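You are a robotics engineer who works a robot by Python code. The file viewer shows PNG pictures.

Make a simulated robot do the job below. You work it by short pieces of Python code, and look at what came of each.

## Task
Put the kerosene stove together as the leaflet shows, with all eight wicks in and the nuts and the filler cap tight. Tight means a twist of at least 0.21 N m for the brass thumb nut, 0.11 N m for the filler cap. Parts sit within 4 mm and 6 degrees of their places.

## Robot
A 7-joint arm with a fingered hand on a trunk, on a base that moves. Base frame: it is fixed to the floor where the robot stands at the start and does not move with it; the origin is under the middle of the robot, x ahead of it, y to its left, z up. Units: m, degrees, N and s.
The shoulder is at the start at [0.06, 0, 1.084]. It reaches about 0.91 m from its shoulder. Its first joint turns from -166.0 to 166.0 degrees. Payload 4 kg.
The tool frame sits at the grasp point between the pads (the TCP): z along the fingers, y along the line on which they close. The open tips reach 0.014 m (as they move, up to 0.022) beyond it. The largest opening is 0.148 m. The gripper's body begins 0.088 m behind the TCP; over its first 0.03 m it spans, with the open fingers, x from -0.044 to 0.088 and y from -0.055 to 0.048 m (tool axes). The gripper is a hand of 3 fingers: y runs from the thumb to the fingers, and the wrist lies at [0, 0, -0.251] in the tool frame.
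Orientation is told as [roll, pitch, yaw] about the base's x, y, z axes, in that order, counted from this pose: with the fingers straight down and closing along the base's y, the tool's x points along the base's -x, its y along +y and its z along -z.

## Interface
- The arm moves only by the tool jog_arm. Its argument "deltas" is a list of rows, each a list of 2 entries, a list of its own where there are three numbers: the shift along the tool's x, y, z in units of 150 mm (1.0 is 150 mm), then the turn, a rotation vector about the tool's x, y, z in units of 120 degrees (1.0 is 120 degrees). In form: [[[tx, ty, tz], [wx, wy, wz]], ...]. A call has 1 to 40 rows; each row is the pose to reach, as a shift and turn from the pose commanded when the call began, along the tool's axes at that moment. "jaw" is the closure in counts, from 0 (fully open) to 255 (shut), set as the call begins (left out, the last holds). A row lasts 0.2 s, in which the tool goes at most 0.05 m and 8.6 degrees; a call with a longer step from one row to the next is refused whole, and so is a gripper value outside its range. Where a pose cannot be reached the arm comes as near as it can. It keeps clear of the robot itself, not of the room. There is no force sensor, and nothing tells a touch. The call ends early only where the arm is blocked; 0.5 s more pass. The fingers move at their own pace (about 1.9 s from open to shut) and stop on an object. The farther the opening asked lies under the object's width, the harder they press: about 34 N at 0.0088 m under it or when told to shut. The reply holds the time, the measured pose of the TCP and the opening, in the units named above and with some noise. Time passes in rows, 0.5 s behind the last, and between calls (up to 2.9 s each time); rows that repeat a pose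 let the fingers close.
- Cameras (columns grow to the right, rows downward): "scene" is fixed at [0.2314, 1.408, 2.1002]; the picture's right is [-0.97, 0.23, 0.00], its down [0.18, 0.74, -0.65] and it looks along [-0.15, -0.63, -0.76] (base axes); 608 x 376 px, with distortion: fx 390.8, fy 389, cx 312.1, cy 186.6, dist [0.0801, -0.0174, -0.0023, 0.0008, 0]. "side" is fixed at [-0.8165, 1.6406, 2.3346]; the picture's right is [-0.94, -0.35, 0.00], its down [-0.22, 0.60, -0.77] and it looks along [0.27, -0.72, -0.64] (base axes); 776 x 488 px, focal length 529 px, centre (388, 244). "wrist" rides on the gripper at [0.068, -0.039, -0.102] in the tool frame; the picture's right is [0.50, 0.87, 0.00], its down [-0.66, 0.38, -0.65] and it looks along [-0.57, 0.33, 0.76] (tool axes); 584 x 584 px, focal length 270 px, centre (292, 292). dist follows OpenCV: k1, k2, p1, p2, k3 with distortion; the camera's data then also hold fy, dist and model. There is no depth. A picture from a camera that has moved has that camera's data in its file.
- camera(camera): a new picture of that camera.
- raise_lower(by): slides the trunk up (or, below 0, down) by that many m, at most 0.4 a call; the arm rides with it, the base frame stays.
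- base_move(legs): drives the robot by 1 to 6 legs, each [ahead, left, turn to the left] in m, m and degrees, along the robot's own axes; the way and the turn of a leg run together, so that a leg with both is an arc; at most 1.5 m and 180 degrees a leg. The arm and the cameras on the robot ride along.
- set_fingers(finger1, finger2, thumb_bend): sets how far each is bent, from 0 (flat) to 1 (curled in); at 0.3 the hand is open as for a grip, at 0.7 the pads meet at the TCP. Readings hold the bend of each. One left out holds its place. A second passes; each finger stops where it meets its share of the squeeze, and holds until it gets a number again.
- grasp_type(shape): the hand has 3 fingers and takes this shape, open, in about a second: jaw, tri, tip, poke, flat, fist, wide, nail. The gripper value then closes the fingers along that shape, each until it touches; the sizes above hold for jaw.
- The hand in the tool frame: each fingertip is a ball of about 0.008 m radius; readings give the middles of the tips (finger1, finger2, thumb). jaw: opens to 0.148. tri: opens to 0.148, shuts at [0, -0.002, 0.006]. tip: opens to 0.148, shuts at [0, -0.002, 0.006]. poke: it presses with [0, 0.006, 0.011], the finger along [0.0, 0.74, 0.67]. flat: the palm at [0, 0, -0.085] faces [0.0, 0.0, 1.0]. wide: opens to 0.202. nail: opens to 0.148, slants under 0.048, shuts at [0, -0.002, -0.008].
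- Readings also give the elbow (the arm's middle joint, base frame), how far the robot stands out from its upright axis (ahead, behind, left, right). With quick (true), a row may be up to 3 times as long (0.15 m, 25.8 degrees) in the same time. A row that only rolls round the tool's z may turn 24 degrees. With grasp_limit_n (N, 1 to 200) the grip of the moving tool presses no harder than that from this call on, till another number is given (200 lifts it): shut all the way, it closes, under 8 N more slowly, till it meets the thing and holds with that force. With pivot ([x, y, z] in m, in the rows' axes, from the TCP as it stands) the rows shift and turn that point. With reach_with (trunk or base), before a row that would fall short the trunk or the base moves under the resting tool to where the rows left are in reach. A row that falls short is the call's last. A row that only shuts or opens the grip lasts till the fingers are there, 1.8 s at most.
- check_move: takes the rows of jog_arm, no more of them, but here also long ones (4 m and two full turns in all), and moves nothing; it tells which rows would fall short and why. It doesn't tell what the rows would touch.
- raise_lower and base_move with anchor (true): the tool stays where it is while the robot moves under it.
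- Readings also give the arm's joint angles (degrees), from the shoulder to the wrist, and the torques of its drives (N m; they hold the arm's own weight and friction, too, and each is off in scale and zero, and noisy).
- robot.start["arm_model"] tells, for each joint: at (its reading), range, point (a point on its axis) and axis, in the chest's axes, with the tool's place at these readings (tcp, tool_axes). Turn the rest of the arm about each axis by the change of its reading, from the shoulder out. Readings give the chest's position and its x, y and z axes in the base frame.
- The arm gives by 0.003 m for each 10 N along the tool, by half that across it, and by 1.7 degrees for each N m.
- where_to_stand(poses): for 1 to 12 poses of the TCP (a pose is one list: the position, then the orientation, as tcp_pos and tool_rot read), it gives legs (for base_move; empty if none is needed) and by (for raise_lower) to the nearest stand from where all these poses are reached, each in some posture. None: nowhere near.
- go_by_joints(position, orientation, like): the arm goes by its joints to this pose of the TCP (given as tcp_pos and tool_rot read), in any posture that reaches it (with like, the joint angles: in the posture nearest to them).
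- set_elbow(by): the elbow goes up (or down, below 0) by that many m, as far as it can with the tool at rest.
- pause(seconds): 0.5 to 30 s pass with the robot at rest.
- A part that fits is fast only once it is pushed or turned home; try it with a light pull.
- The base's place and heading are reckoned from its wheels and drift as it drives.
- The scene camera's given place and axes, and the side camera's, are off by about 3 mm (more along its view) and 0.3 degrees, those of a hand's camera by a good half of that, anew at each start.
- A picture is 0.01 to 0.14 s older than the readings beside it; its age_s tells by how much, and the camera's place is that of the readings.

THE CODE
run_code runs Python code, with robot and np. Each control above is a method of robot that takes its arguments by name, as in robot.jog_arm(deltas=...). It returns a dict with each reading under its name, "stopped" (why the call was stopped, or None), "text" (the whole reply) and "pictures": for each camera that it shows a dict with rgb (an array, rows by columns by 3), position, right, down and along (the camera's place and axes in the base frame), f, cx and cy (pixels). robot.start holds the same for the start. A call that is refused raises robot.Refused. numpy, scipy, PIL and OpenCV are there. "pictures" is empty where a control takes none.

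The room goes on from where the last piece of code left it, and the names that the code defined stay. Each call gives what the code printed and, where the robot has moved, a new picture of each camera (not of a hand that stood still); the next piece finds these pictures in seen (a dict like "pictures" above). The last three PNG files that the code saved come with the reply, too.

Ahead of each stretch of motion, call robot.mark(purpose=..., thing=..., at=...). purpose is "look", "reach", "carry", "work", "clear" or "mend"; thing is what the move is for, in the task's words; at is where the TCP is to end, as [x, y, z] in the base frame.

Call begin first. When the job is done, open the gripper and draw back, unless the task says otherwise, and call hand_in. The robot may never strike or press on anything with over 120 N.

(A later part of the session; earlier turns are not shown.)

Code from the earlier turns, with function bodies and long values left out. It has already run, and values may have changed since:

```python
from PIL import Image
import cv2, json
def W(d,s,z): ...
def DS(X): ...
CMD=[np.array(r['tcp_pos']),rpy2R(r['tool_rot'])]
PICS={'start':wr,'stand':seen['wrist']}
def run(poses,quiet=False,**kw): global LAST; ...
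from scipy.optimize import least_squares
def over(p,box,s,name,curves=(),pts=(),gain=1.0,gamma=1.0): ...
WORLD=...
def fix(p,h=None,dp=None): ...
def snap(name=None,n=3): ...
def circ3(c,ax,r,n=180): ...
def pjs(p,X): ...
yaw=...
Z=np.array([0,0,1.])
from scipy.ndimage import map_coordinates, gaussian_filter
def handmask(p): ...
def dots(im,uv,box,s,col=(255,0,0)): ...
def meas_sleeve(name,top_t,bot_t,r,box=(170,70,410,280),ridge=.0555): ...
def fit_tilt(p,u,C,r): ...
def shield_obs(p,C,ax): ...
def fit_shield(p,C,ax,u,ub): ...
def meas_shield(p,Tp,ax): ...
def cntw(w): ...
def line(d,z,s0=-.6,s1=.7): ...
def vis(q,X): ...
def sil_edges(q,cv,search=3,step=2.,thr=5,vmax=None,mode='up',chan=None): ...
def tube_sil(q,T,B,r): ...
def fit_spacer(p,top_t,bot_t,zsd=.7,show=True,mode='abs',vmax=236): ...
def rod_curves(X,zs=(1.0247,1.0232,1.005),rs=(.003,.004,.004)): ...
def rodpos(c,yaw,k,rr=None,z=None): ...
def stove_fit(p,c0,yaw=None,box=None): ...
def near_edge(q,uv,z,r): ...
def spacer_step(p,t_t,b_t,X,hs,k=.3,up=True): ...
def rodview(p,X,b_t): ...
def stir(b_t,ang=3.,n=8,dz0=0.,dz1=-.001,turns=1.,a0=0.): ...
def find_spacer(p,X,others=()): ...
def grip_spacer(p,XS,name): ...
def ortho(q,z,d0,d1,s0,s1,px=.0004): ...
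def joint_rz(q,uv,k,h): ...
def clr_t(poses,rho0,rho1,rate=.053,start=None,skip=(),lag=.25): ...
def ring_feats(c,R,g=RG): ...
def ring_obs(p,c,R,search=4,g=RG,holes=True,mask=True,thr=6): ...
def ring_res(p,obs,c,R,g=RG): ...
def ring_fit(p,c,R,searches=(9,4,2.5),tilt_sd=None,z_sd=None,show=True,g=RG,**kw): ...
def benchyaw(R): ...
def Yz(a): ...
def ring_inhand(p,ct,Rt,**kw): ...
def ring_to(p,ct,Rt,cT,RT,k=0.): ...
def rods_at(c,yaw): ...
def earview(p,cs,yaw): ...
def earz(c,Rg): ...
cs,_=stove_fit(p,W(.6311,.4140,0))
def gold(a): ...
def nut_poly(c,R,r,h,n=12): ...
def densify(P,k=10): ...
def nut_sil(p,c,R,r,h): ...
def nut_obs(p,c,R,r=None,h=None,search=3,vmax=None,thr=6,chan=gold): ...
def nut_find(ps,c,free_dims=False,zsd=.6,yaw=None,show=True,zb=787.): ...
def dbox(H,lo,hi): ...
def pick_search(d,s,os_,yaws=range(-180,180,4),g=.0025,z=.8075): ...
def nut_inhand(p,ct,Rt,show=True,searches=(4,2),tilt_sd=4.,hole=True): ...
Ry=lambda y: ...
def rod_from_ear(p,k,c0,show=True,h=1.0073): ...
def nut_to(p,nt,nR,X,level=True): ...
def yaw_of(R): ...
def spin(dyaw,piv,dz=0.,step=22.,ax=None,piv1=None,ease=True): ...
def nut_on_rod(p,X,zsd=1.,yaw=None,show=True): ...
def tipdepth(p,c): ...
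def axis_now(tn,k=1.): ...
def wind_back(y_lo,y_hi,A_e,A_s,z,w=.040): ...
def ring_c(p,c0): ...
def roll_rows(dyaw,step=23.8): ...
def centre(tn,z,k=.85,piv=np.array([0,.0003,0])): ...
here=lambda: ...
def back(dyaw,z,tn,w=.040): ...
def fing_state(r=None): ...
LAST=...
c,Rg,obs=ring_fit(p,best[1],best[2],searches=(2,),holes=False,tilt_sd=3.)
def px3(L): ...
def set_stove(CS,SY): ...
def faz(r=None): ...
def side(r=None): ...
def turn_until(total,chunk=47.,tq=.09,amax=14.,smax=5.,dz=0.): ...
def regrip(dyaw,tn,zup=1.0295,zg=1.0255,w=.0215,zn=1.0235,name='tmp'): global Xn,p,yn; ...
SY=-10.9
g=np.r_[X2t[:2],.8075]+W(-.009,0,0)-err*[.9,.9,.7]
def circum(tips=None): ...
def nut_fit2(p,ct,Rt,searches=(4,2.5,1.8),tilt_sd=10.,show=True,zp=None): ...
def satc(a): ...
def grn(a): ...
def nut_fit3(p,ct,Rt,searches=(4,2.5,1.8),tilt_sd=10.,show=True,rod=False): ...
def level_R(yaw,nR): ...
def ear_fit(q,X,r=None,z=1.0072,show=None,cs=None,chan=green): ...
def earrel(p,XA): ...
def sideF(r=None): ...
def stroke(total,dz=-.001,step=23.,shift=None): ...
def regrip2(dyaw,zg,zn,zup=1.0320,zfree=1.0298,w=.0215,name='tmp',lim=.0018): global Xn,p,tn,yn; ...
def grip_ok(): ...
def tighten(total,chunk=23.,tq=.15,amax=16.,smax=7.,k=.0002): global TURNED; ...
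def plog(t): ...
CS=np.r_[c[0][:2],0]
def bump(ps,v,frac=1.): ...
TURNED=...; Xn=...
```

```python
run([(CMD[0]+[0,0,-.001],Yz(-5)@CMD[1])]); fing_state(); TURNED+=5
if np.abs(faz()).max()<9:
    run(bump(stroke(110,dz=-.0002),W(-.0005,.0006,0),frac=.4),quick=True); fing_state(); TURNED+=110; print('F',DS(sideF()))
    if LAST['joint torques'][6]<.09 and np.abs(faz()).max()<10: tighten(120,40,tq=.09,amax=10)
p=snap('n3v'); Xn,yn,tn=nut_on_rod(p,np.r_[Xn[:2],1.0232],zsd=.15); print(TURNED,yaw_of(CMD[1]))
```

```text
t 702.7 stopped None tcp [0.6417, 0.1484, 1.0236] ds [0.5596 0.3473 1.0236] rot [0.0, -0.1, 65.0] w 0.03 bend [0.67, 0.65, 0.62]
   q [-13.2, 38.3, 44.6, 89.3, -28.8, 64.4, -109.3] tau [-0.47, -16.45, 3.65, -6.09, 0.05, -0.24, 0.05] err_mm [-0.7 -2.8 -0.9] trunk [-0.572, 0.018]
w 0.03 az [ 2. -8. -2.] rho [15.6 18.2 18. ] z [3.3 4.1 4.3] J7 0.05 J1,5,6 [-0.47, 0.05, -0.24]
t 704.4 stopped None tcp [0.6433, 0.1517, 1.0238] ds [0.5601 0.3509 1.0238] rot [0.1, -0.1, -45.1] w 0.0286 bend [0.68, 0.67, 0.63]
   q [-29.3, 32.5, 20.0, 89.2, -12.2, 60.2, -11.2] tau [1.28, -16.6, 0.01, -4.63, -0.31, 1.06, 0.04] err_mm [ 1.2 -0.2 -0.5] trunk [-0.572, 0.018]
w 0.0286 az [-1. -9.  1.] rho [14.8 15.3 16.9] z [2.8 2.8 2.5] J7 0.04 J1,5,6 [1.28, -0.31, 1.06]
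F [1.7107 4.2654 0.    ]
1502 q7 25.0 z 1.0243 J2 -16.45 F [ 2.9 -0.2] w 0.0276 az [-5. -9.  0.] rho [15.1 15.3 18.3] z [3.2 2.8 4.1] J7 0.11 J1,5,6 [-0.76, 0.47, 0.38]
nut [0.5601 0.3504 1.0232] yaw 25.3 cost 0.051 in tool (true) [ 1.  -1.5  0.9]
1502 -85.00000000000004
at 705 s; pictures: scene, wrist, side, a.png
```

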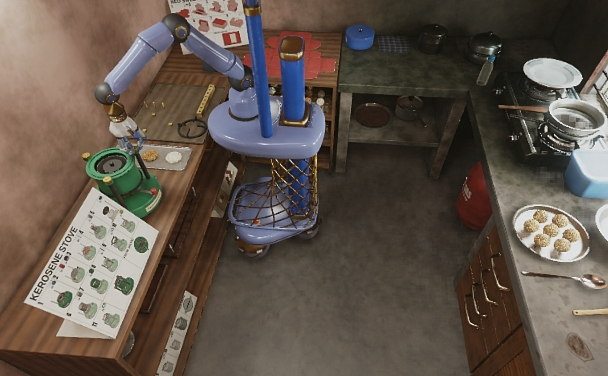

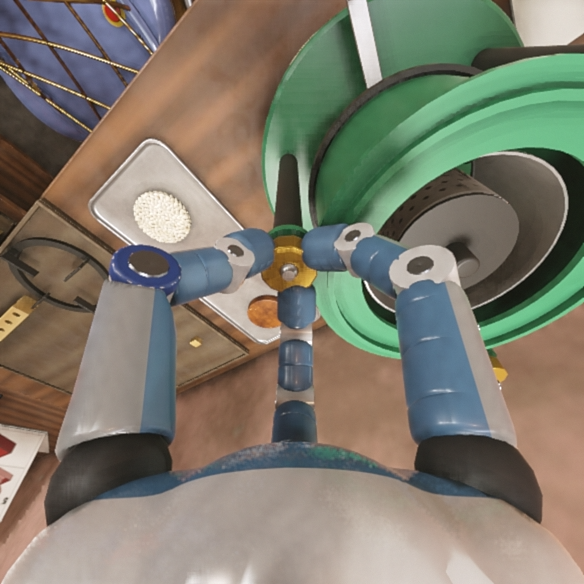

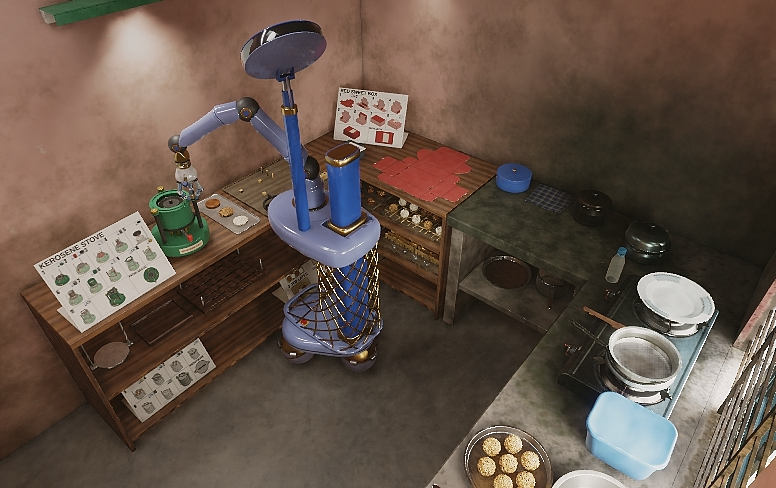

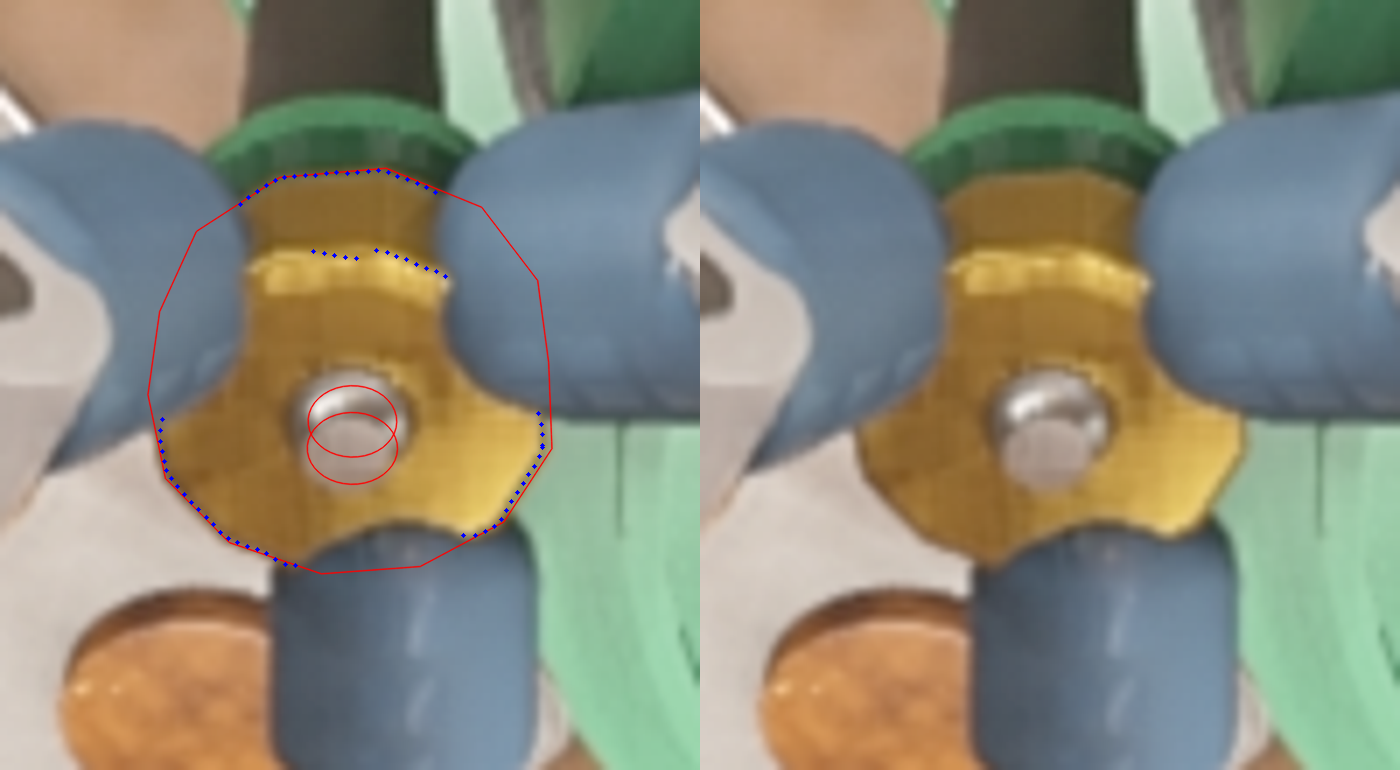

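```python
def tighten2(total,chunk,tq=.30):
    done=0
    while done<total-1:
        done+=tighten(chunk,chunk,tq=tq)
        rho=np.hypot(*np.array(LAST['fingertips'])[:,:2].T)
        if LAST['stopped'] or LAST['joint torques'][6]>tq or np.abs(faz()).max()>14 or np.linalg.norm(sideF())>5.5 or rho.min()<.0135: break
tighten2(48,12)
p=snap('n3w'); Xn,yn,tn=nut_on_rod(p,np.r_[Xn[:2],1.0230],zsd=.15); print(TURNED,yaw_of(CMD[1]))
```

```text
1514 q7 35.3 z 1.0243 J2 -16.43 F [ 2.9 -1.2] w 0.0279 az [-5. -6.  0.] rho [15.1 15.5 18.3] z [3.2 3.2 4.1] J7 0.2 J1,5,6 [-1.08, 0.61, 0.21]
1526 q7 46.1 z 1.0245 J2 -17.06 F [ 3.3 -1.3] w 0.0274 az [-5. -6.  0.] rho [15.1 15.5 18.3] z [3.2 3.2 4.1] J7 0.26 J1,5,6 [-1.05, 0.69, 0.27]
1538 q7 56.7 z 1.0238 J2 -17.33 F [ 0.6 -2.4] w 0.0276 az [-5. -4.  0.] rho [15.1 15.9 18.3] z [3.2 3.1 4.1] J7 0.24 J1,5,6 [-0.46, 0.44, -0.39]
1550 q7 67.4 z 1.0239 J2 -16.83 F [ 1.3 -2.3] w 0.0276 az [-7. -4.  0.] rho [14.5 15.9 18.3] z [2.9 3.1 4.1] J7 0.34 J1,5,6 [0.0, 0.57, -0.23]
nut [0.5603 0.3498 1.023 ] yaw 6.9 cost 0.048 in tool (true) [ 0.7 -2.2  1.3]
1550 -133.00000000000006
at 708 s; pictures: scene, wrist, side, a.png
```

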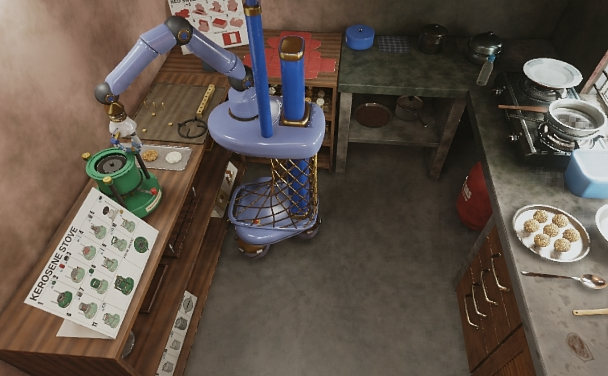

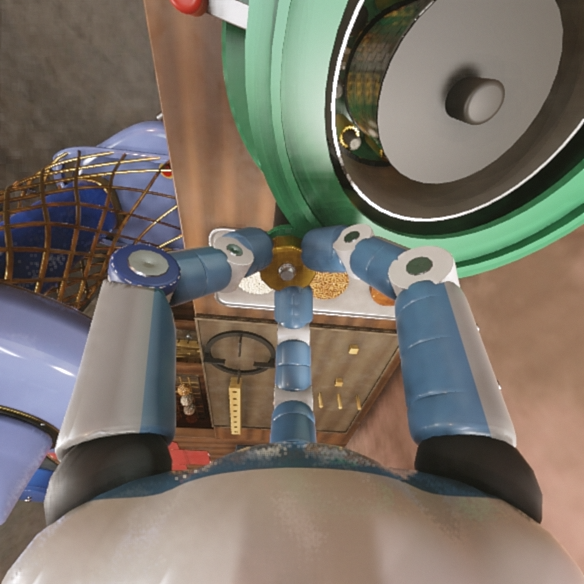

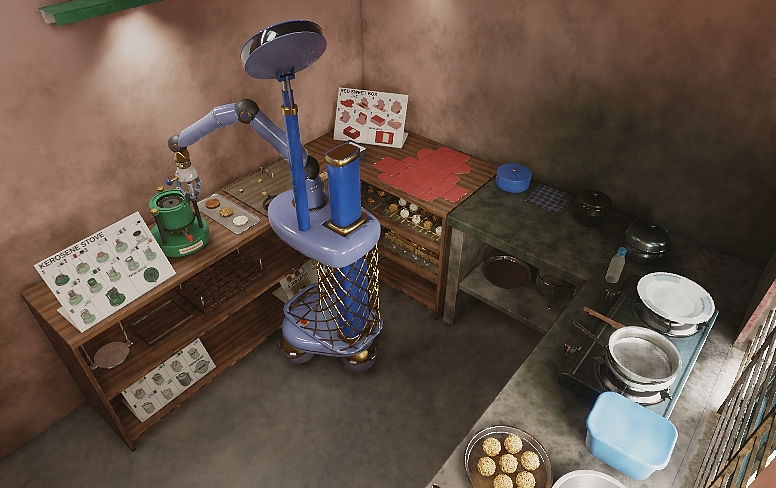

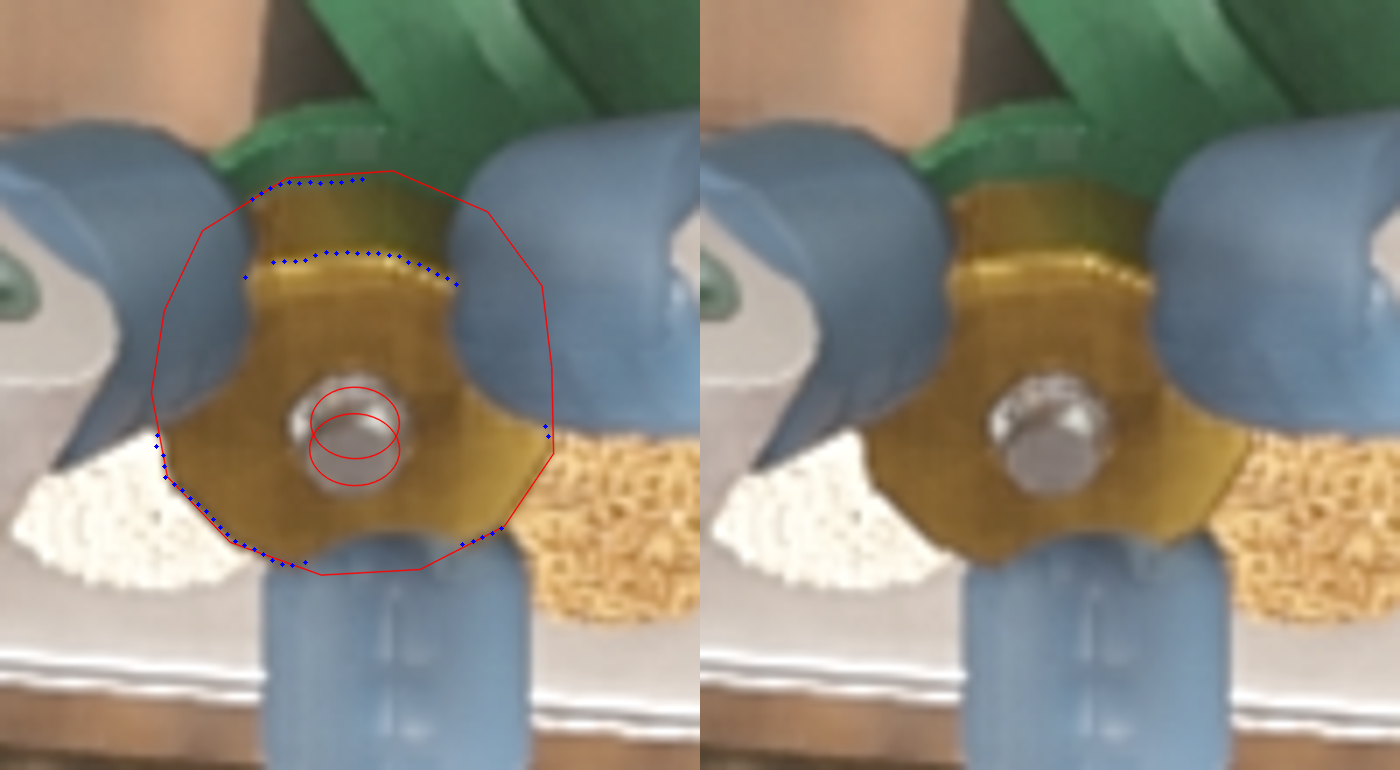

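```python
P0=CMD[0].copy(); R0=CMD[1].copy(); Q=P0+sideF()*.00015
robot.mark(purpose='clear',thing='brass thumb nut',at=[float(x) for x in W(.555,.33,1.08)])
rows=[(Q+[0,0,.002],Yz(2)@R0),(np.r_[Q[:2],1.032],Yz(3)@R0),(np.r_[Q[:2],1.052],Yz(5)@R0),(W(.555,.33,1.08),Yz(10)@R0)]
run(rows,jaw=cntw(.046)); fing_state()
p=snap('n3x',n=6); c=ring_c(p,CS); print(DS(c[0]),c[1:])
Xn,yn,tn=nut_on_rod(p,np.r_[Xn[:2],1.0230],zsd=.3)
print(list(PICS.keys())[:60])
```

```text
t 709.5 stopped None tcp [0.6315, 0.1332, 1.0791] ds [0.5549 0.3296 1.0791] rot [0.0, 0.2, -122.9] w 0.0446 bend [0.58, 0.58, 0.58]
   q [-39.7, 25.0, 2.9, 88.9, -1.2, 66.0, 57.1] tau [-0.05, -14.47, 0.1, -6.4, 0.02, 0.02, 0.03] err_mm [-0.2 -0.3 -0.9] trunk [-0.572, 0.018]
w 0.0446 az [-0. -0.  0.] rho [30.4 30.2 30.7] z [6.1 6.1 6.1] J7 0.03 J1,5,6 [-0.05, 0.02, 0.02]
[0.6245 0.4238 1.0072] (np.float64(0.293958205417556), 126)
nut [0.5603 0.349  1.023 ] yaw 7.0 cost 0.04 in tool (true) [21.1 -0.8 56. ]
['start', 'stand', 'mat1', 'stove1', 'leaf', 'stove2', 'knob1', 'knob2', 'knob3', 'knob4', 'knob5', 'knob6', 'knob7', 'knob8', 'knob9', 'thumb80', 'cap1', 'cap2', 'cap3', 'cap4', 'cap5', 'neck1', 'neck2', 'neck3', 'neck4', 'neck5', 'cs2a', 'cs2b', 'cs2c', 'cs3a', 'cs3c', 'cs4a', 'cs4c', 'cs5a', 'cs5c', 'cs6a', 'cs6c', 'cs7a', 'cs7c', 'cs8a', 'cs8c', 'cs9a', 'cs9c', 'cs10a', 'cs10c', 'cs11a', 'cs11c', 'cs12a', 'cs12c', 'cs12d', 'cs12e', 'cs13a', 'rib0', 'rib1', 'rib2', 'rib3', 'c3a', 'c3b', 'c3c', 'c3d']
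at 709 s; pictures: scene, wrist, side, a.png
```

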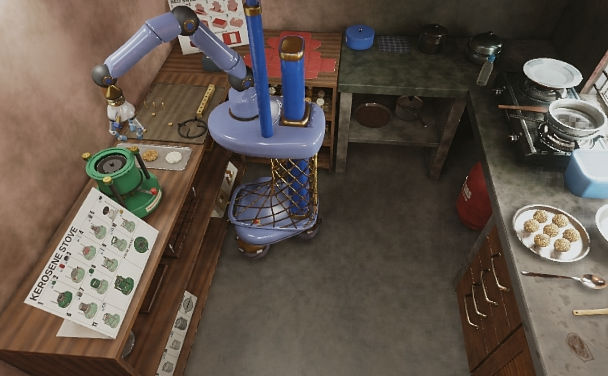

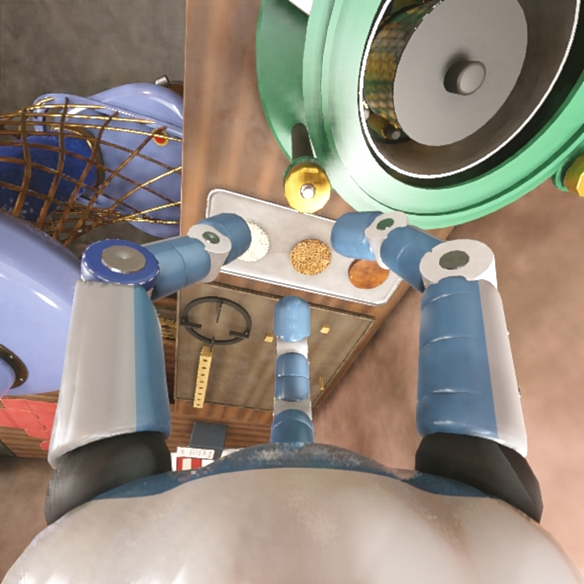

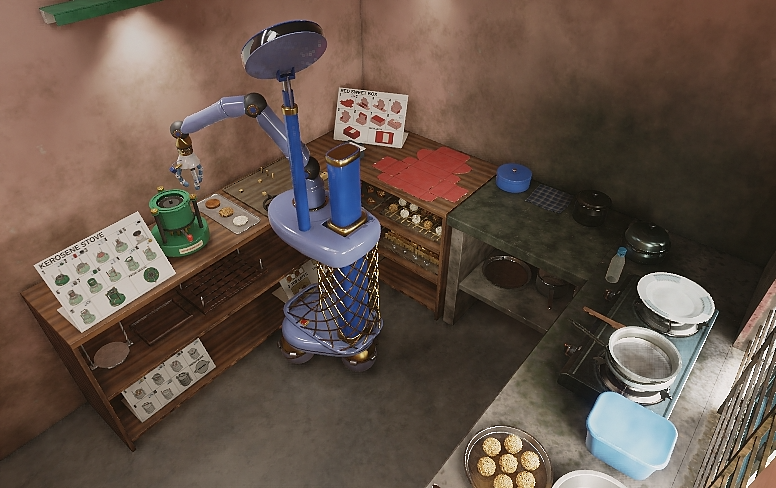

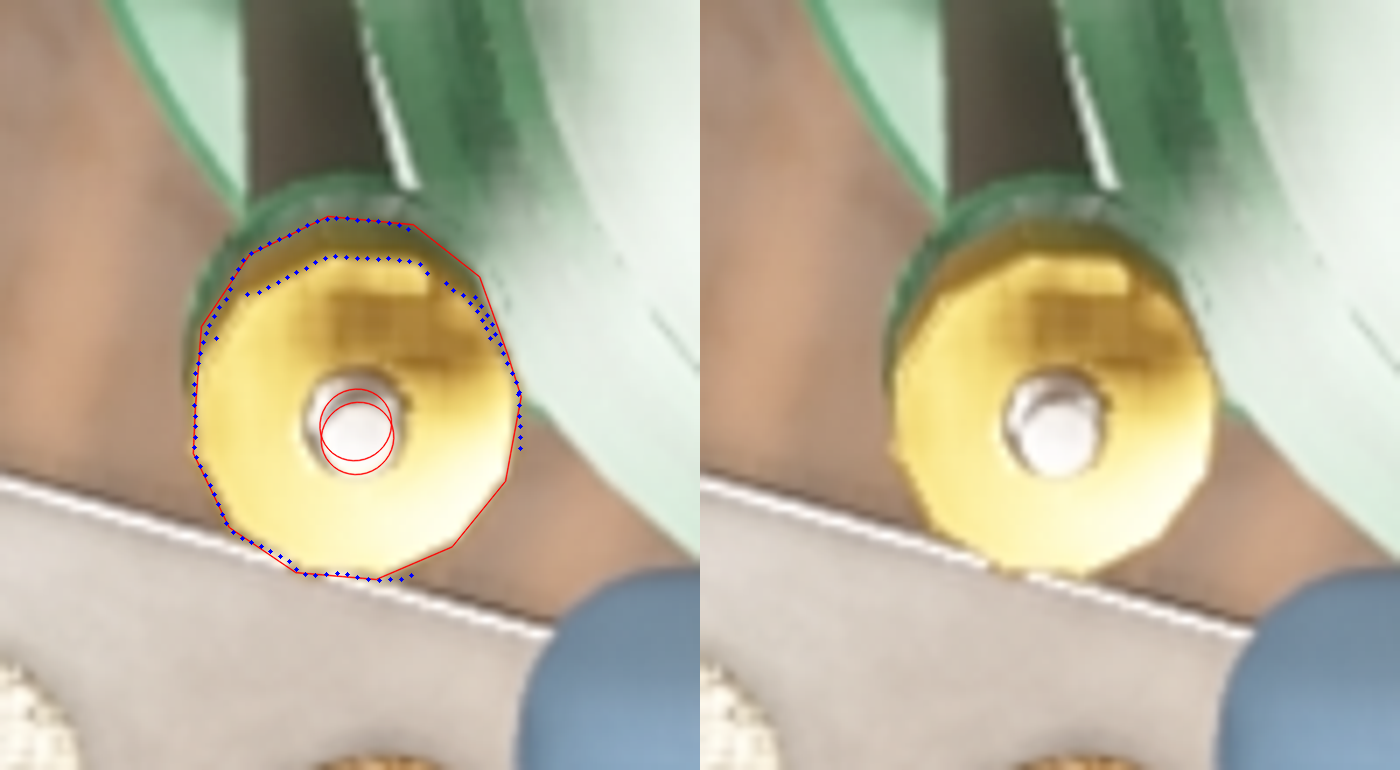

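```python
CS=np.r_[c[0][:2],0]; WORLD['nutC']=(rods_at(CS,SY)[2],)+tuple(WORLD['nutB'][1:]); set_stove(CS,SY)
XT=W(.507,-.047,.795); cand=[]
for k,v in PICS.items():
    try: q=fix(v)
    except Exception as e: continue
    dd=(XT-q['position'])@q['along']
    if dd<.03: continue
    uv=pjs(q,circ3(XT,Z,.08,36)); 
    if ((circ3(XT,Z,.08,36)-q['position'])@q['along']).min()<.02: continue
    ins=(uv.min(1)>2)&(uv.max(1)<582); m=handmask(q) if 'tips' in q else np.zeros((584,584),bool)
    vis=ins&~m[np.clip(uv[:,1].astype(int),0,583),np.clip(uv[:,0].astype(int),0,583)]
    cand.append((np.linalg.norm(XT-q['position'])/max(vis.mean(),.01)**1.5,k,round(float(np.linalg.norm(XT-q['position'])),3),round(float(vis.mean()),2)))
cand.sort(); print([c_[1:] for c_ in cand[:24]])
ims=[]
for _,k,_,_ in cand[:8]:
    q=fix(PICS[k]); u=pjs(q,circ3(XT,Z,.10,36)); lo=np.clip(u.min(0),0,584).astype(int); hi=np.clip(u.max(0),0,584).astype(int); sz=int(max(hi-lo)); 
    im=np.array(Image.fromarray(q['rgb']).crop((lo[0],lo[1],lo[0]+sz,lo[1]+sz)).resize((380,380),Image.BICUBIC)); im=np.clip(255*(im/255.)**.7,0,255).astype(np.uint8); cv2.putText(im,k,(3,14),0,.5,(255,0,0),1); ims.append(im)
Image.fromarray(np.vstack([np.hstack(ims[:4]),np.hstack(ims[4:])])).save('a.png')
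q=PICS['leaf']; Image.fromarray(cv2.resize(q['rgb'],None,fx=2,fy=2,interpolation=cv2.INTER_CUBIC)).save('b.png')
```

```text
[('mat1', 0.432, 1.0), ('stand', 0.564, 1.0), ('n3x', 0.594, 1.0), ('start', 0.6, 1.0), ('os5', 0.622, 1.0), ('os6', 0.622, 1.0), ('os4', 0.625, 1.0), ('os3', 0.632, 1.0), ('w8b', 0.174, 0.42), ('w8a', 0.21, 0.47), ('n2L', 0.677, 1.0), ('n3a', 0.548, 0.78), ('w7a', 0.238, 0.44), ('w7d', 0.279, 0.47), ('w7b', 0.192, 0.36), ('w7c', 0.192, 0.36), ('gs4', 0.622, 0.75), ('w6a', 0.258, 0.42), ('n3w', 0.579, 0.69), ('n3v', 0.553, 0.67), ('n2E', 0.64, 0.72), ('sp4', 0.612, 0.69), ('gs5', 0.619, 0.69), ('gs6', 0.62, 0.69)]
at 709 s; pictures: a.png, b.png
```

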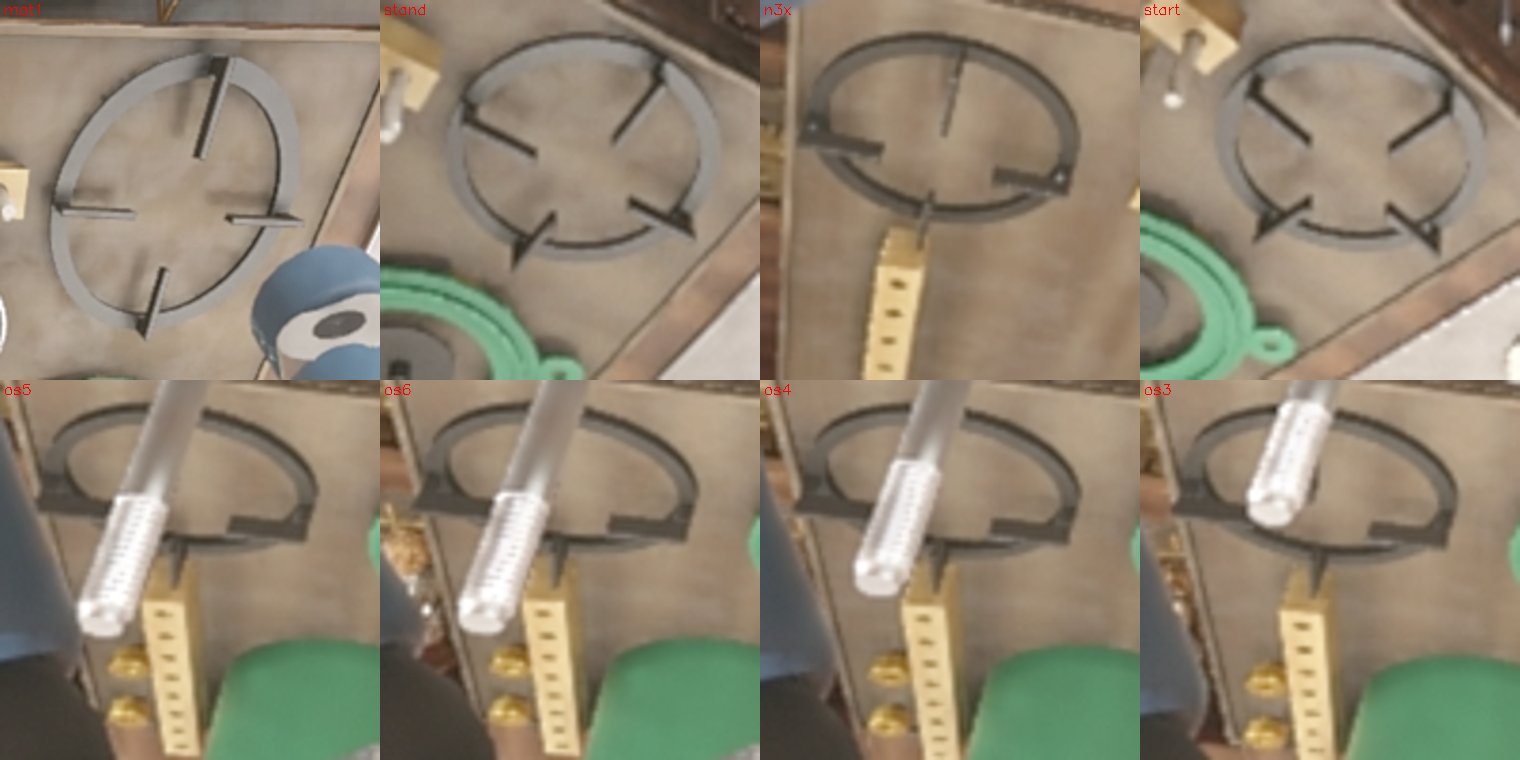

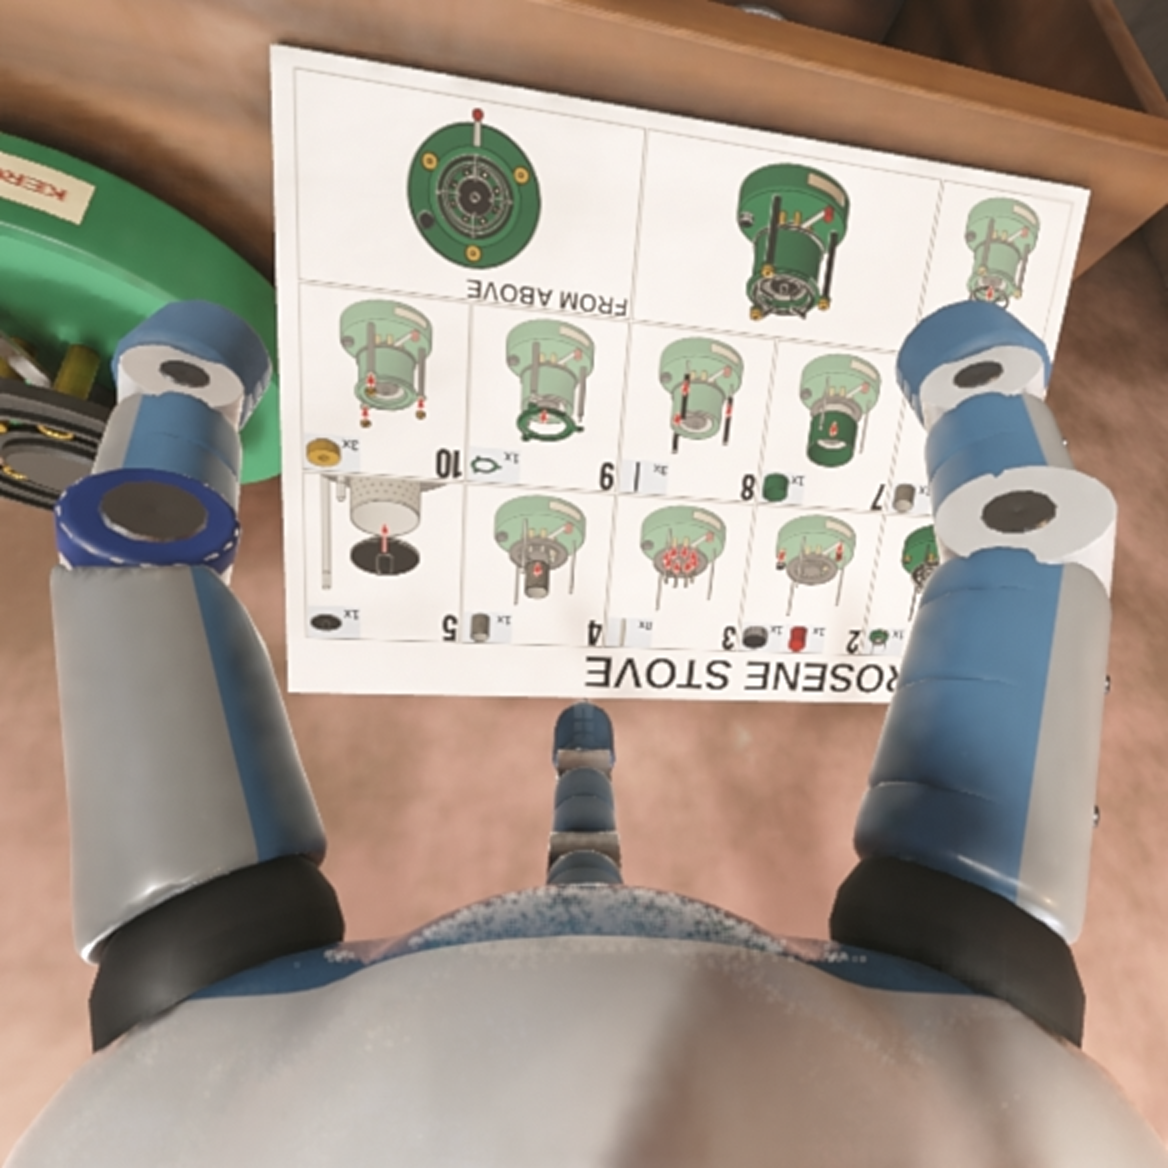

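```python
q=PICS['leaf']; a=Image.fromarray(q['rgb']).crop((195,45,280,140)).resize((680,760),Image.BICUBIC).rotate(180); b=Image.fromarray(q['rgb']).crop((355,72,440,167)).resize((680,760),Image.BICUBIC).rotate(180)
Image.fromarray(np.hstack([np.array(a),np.array(b)])).save('a.png')
ims=[]
for k in ('w8b','w8a','w7a','w7d','w6a','w7b'):
    im=np.clip(255*(PICS[k]['rgb']/255.)**.7,0,255).astype(np.uint8); im=cv2.resize(im,(500,500),interpolation=cv2.INTER_AREA); cv2.putText(im,k,(3,14),0,.5,(255,0,0),1); ims.append(im)
Image.fromarray(np.vstack([np.hstack(ims[:3]),np.hstack(ims[3:])])).save('b.png')
```

```text
at 709 s; pictures: a.png, b.png
```

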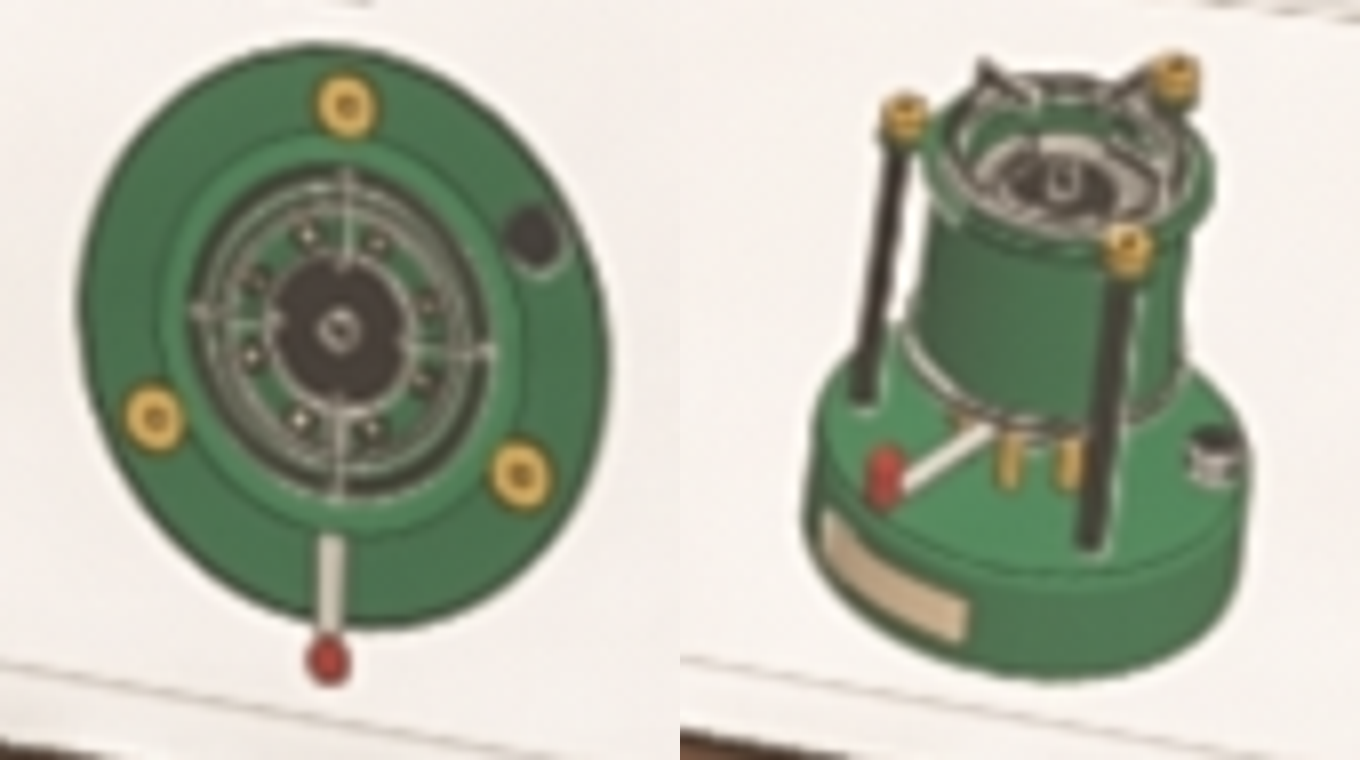

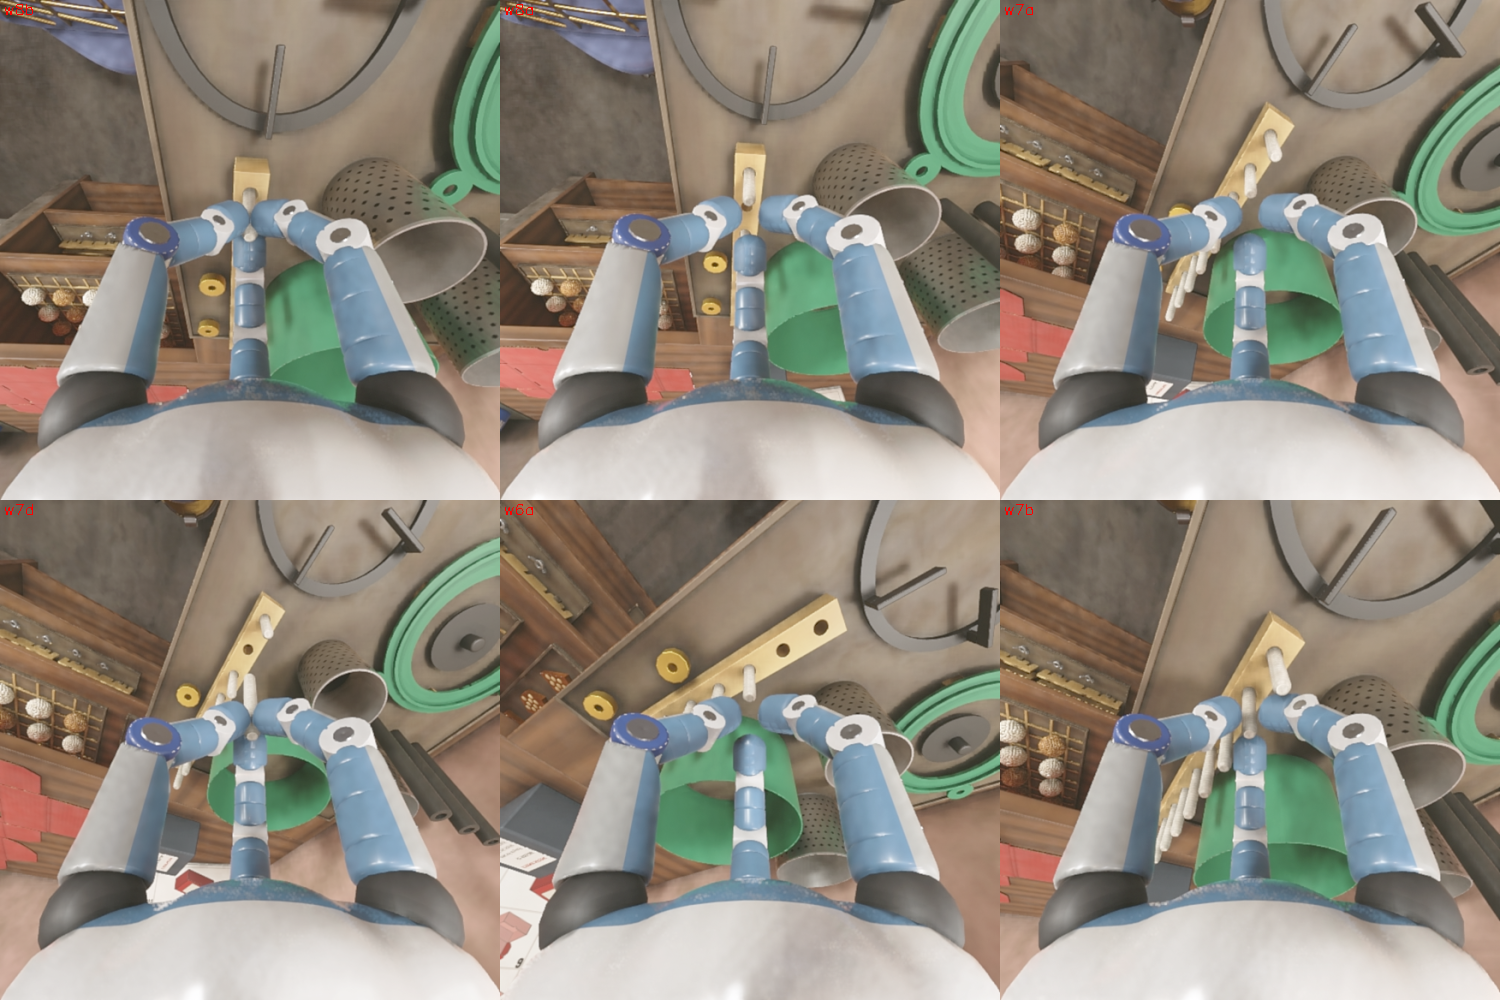

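```python
ims=[]
for k,bx in (('w7a',(270,0,570,200)),('w6a',(384,0,584,200)),('w7b',(284,0,584,200)),('w8b',(170,0,470,200))):
    im=over(fix(PICS[k]),bx,2.6,None,gamma=.6); im=np.pad(im,((0,0),(0,780-im.shape[1]),(0,0))); cv2.putText(im,k,(3,14),0,.5,(255,0,0),1); ims.append(im)
Image.fromarray(np.vstack([np.hstack(ims[:2]),np.hstack(ims[2:])])).save('a.png')
q=fix(PICS['n3x']); over(q,(170,285,265,355),12,'b.png',gamma=.55)
```

```text
at 709 s; pictures: a.png, b.png
```

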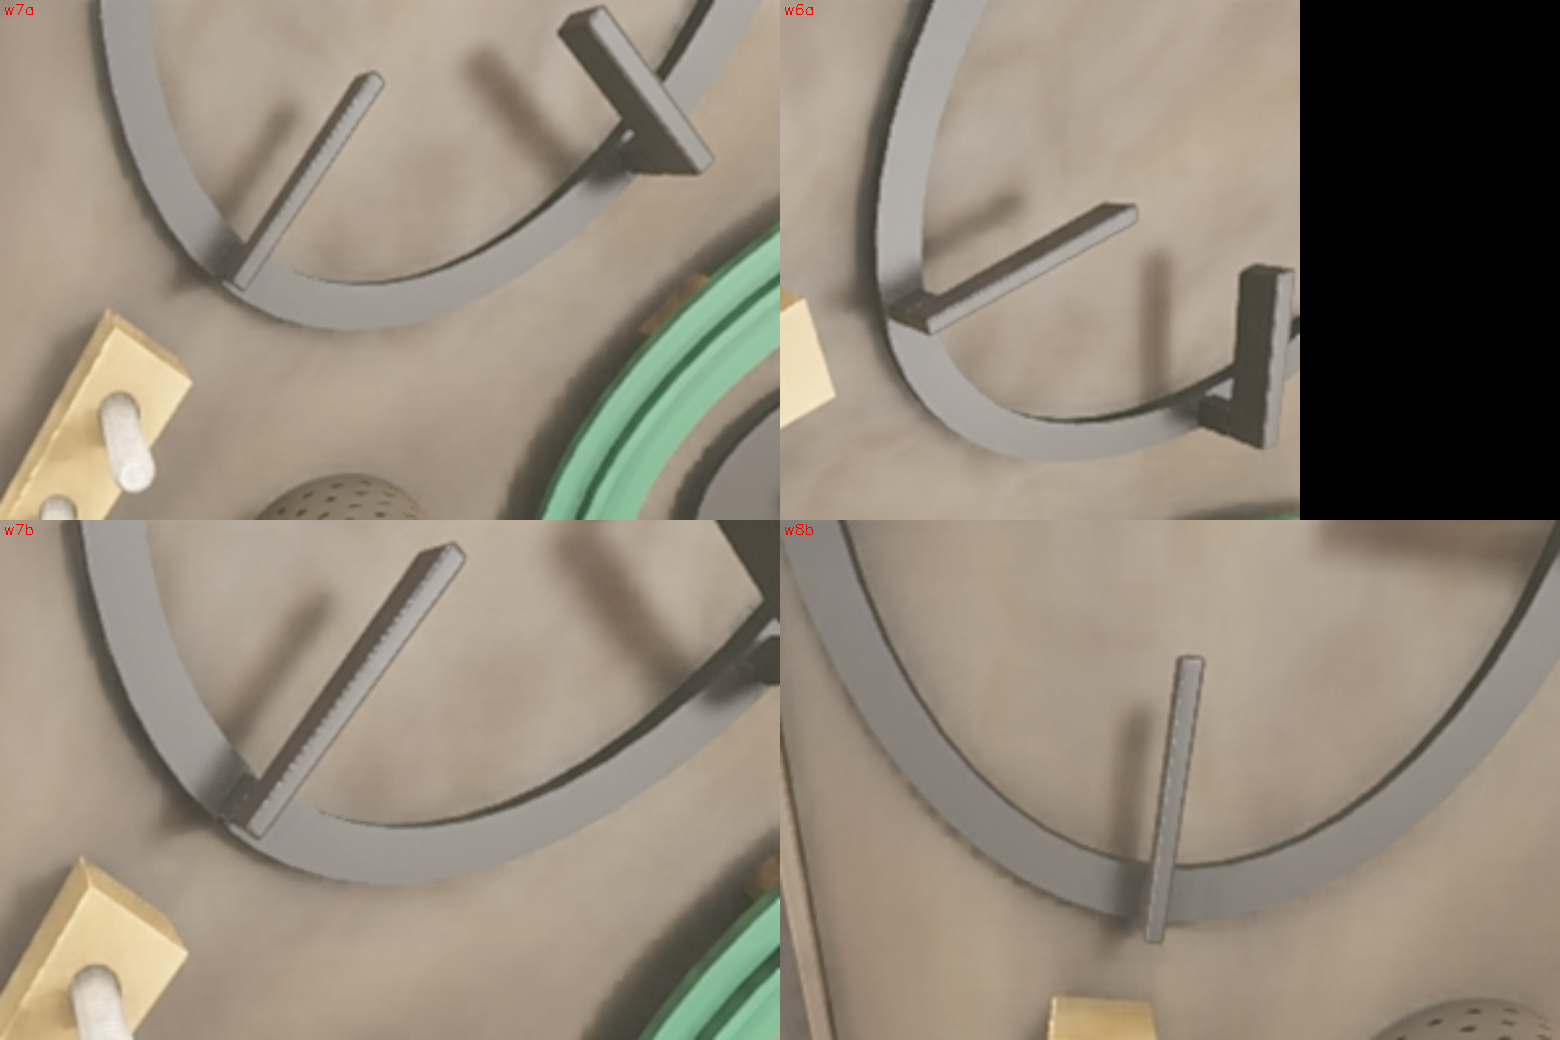

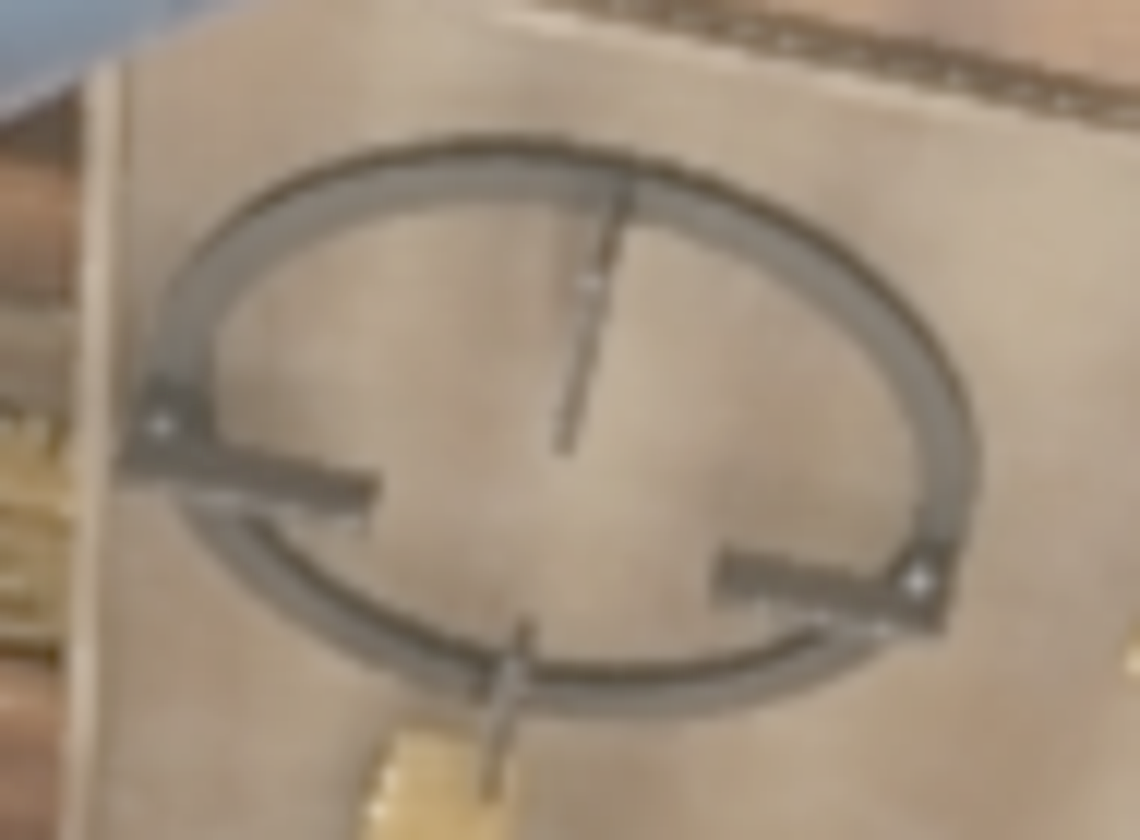

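```python
ZT=.787
def brown(a): return 300*(a[...,0]-a[...,2])/(a.sum(-1)+10)
def uvz(o,x,y,s=2.6): return np.array([o[0]+x/s,o[1]+y/s])
MP={'w7a':[(3,'ti',uvz((270,0),374,78)),(3,'to',uvz((270,0),238,287)),(0,'ti',uvz((270,0),597,10)),(0,'to',uvz((270,0),708,165)),(0,'bi',uvz((270,0),559,33))],
 'w6a':[(3,'ti',uvz((384,0),355,212)),(3,'to',uvz((384,0),152,326)),(0,'ti',uvz((384,0),507,270)),(0,'to',uvz((384,0),491,446)),(0,'bi',uvz((384,0),462,270)),(0,'pj',uvz((384,0),454,402))],
 'w7b':[(3,'ti',uvz((284,0),455,30)),(3,'to',uvz((284,0),253,313))],
 'w8b':[(3,'ti',uvz((170,0),410,140)),(3,'to',uvz((170,0),374,420))],'w8a':[],'w7d':[],'mat1':[]}
QS={k:dict(fix(PICS[k])) for k in MP}
def tpt(c,yaw,g,k,kind):
    a=np.radians(yaw+90*k); u=W(np.cos(a),np.sin(a),0); v=W(-np.sin(a),np.cos(a),0); Ro,Ri,h,ri,ro,zt,zb,rq=g
    r,z,t={'ti':(ri,zt,0),'to':(ro,zt,0),'bi':(ri,zb,-.0018),'pj':(rq,zb,-.0018)}[kind]; return c+u*r+v*t+Z*z
def ring_obs2(q,c,g,se,R=None):
    Ro,Ri,h=g[:3]; ax=Z if R is None else R[:,2]; out=[]
    cam=q['position']
    for r,sg in ((Ro,1),(Ri,-1)):
        top=circ3(c+ax*h,ax,r,180); bot=circ3(c,ax,r,180); nrm=(top-(c+ax*h))/r*sg; seen=((cam-top)*nrm).sum(1)>0
        cv=np.where(seen[:,None],bot,top); front=((cv-cam)@q['along'])>.02
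        out.append((cv,front,sg))
    return out
def sil_pts(q,cv,front,sg,se,chan,thr=6):
    from scipy.ndimage import gaussian_filter1d as gf
    uv=pjs(q,cv); tt=np.roll(uv,-1,0)-np.roll(uv,1,0); nn=np.c_[tt[:,1],-tt[:,0]]; nn/=np.linalg.norm(nn,axis=1,keepdims=True)+1e-9
    cen=pjs(q,(cv*.98+.02*cv.mean(0))); nn*=np.sign(((uv-cen)*nn).sum(1))[:,None]*sg
    s=np.arange(-se-2,se+2.01,.1); P=uv[:,None]-.5+nn[:,None]*s[None,:,None]
    v=gf(map_coordinates(chan(q['rgbf']),[P[...,1],P[...,0]],order=1,mode='nearest'),4,axis=1); f=np.roll(v,-6,1)-np.roll(v,6,1); f[:,:20]=-1e3; f[:,-20:]=-1e3; j=f.argmax(1); o=P[np.arange(len(j)),j]+.5
    m=handmask(q); ok=front&(f.max(1)>thr)&(j>21)&(j<len(s)-22)&(o.min(1)>3)&(o.max(1)<581); ok&=~m[np.clip(o[:,1].astype(int),0,583),np.clip(o[:,0].astype(int),0,583)]
    return np.where(ok)[0],o[ok],nn[ok]
keys=list(MP); x=np.r_[-4.,[72,61,4,28,71,28,18,61],np.tile(XT[:2]*1000,len(keys))]
def unpack(x): return x[0],x[1:9]/1000,{k:np.r_[x[9+2*i:11+2*i]/1000,ZT] for i,k in enumerate(keys)}
for se in (0,10,5,2.5,2):
    yaw,g,cs=unpack(x); obs={k:[sil_pts(QS[k],*t,se,brown,thr=4) for t in ring_obs2(QS[k],cs[k],g,se)] for k in keys} if se else {}
    def f(x):
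        yaw,g,cs=unpack(x); r=[]
        for k in keys:
            for kk,kind,uv in MP[k]: r.append(3*(pjs(QS[k],tpt(cs[k],yaw,g,kk,kind)[None])[0]-uv))
            if se:
                for (cv,_,_),(i,o,nn) in zip(ring_obs2(QS[k],cs[k],g,se),obs[k]): e=((pjs(QS[k],cv[i])-o)*nn).sum(1); r.append(np.sign(e)*.7*np.sqrt(np.log1p((e/.7)**2)))
            r.append((cs[k]-cs['w7a'])[:2]*1000*(1 if k[0]=='w' else .2))
        r.append((x[1:9]-[72,61,4,28,71,28,18,61])*.05); return np.concatenate(r)
    s=least_squares(f,x); x=s.x
yaw,g,cs=unpack(x); print('yaw',yaw,'Ro,Ri,h,ri,ro,zt,zb,rq',(g*1000).round(1)); print({k:DS(v)[:2].round(4) for k,v in cs.items()})
def tcurves(c,yaw,g,R=None):
    Ro,Ri,h,ri,ro,zt,zb,rq=g; out=[circ3(Z*h,Z,Ro,90),circ3(Z*h,Z,Ri,90),circ3(Z*0,Z,Ro,90)]
    for k in range(4):
        a=np.radians(yaw+90*k); u=W(np.cos(a),np.sin(a),0); out.append(np.array([u*r+Z*z for r,z in ((ro,h),(ro,zt),(ri,zt),(ri,zb),(rq,zb),(rq,h))]))
    return [c+(cv if R is None else cv@R.T) for cv in out]
ims=[]
for k,bx in (('w7a',(270,0,570,200)),('w6a',(284,0,584,200)),('w8b',(170,0,470,200)),('mat1',None)):
    if bx is None: u=pjs(QS[k],cs[k][None])[0].astype(int); bx=(u[0]-150,u[1]-100,u[0]+150,u[1]+100)
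    im=over(QS[k],bx,2.6,None,gamma=.6,curves=tcurves(cs[k],yaw,g)); dots(im,np.vstack([o for _,o,_ in obs[k]]),bx,2.6,(0,0,255)); ims.append(im)
Image.fromarray(np.vstack([np.hstack(ims[:2]),np.hstack(ims[2:])])).save('a.png')
```

```text
Traceback (most recent call last):
  File "code357", line 32, in <module>
    yaw,g,cs=unpack(x); obs={k:[sil_pts(QS[k],*t,se,brown,thr=4) for t in ring_obs2(QS[k],cs[k],g,se)] for k in keys} if se else {}
                                ~~~~~~~^^^^^^^^^^^^^^^^^^^^^^^^^
  File "code357", line 27, in sil_pts
    m=handmask(q); ok=front&(f.max(1)>thr)&(j>21)&(j<len(s)-22)&(o.min(1)>3)&(o.max(1)<581); ok&=~m[np.clip(o[:,1].astype(int),0,583),np.clip(o[:,0].astype(int),0,583)]
  File "code137", line 23, in handmask
    tips=np.array(p['tips']); rh=np.hypot(tips[:,0],tips[:,1]); H=hand(np.zeros(3),np.eye(3),list(np.clip(rh,.009,.11)))[:81]
                  ~^^^^^^^^
KeyError: 'tips'
at 709 s; pictures: none, as the robot has not moved
```

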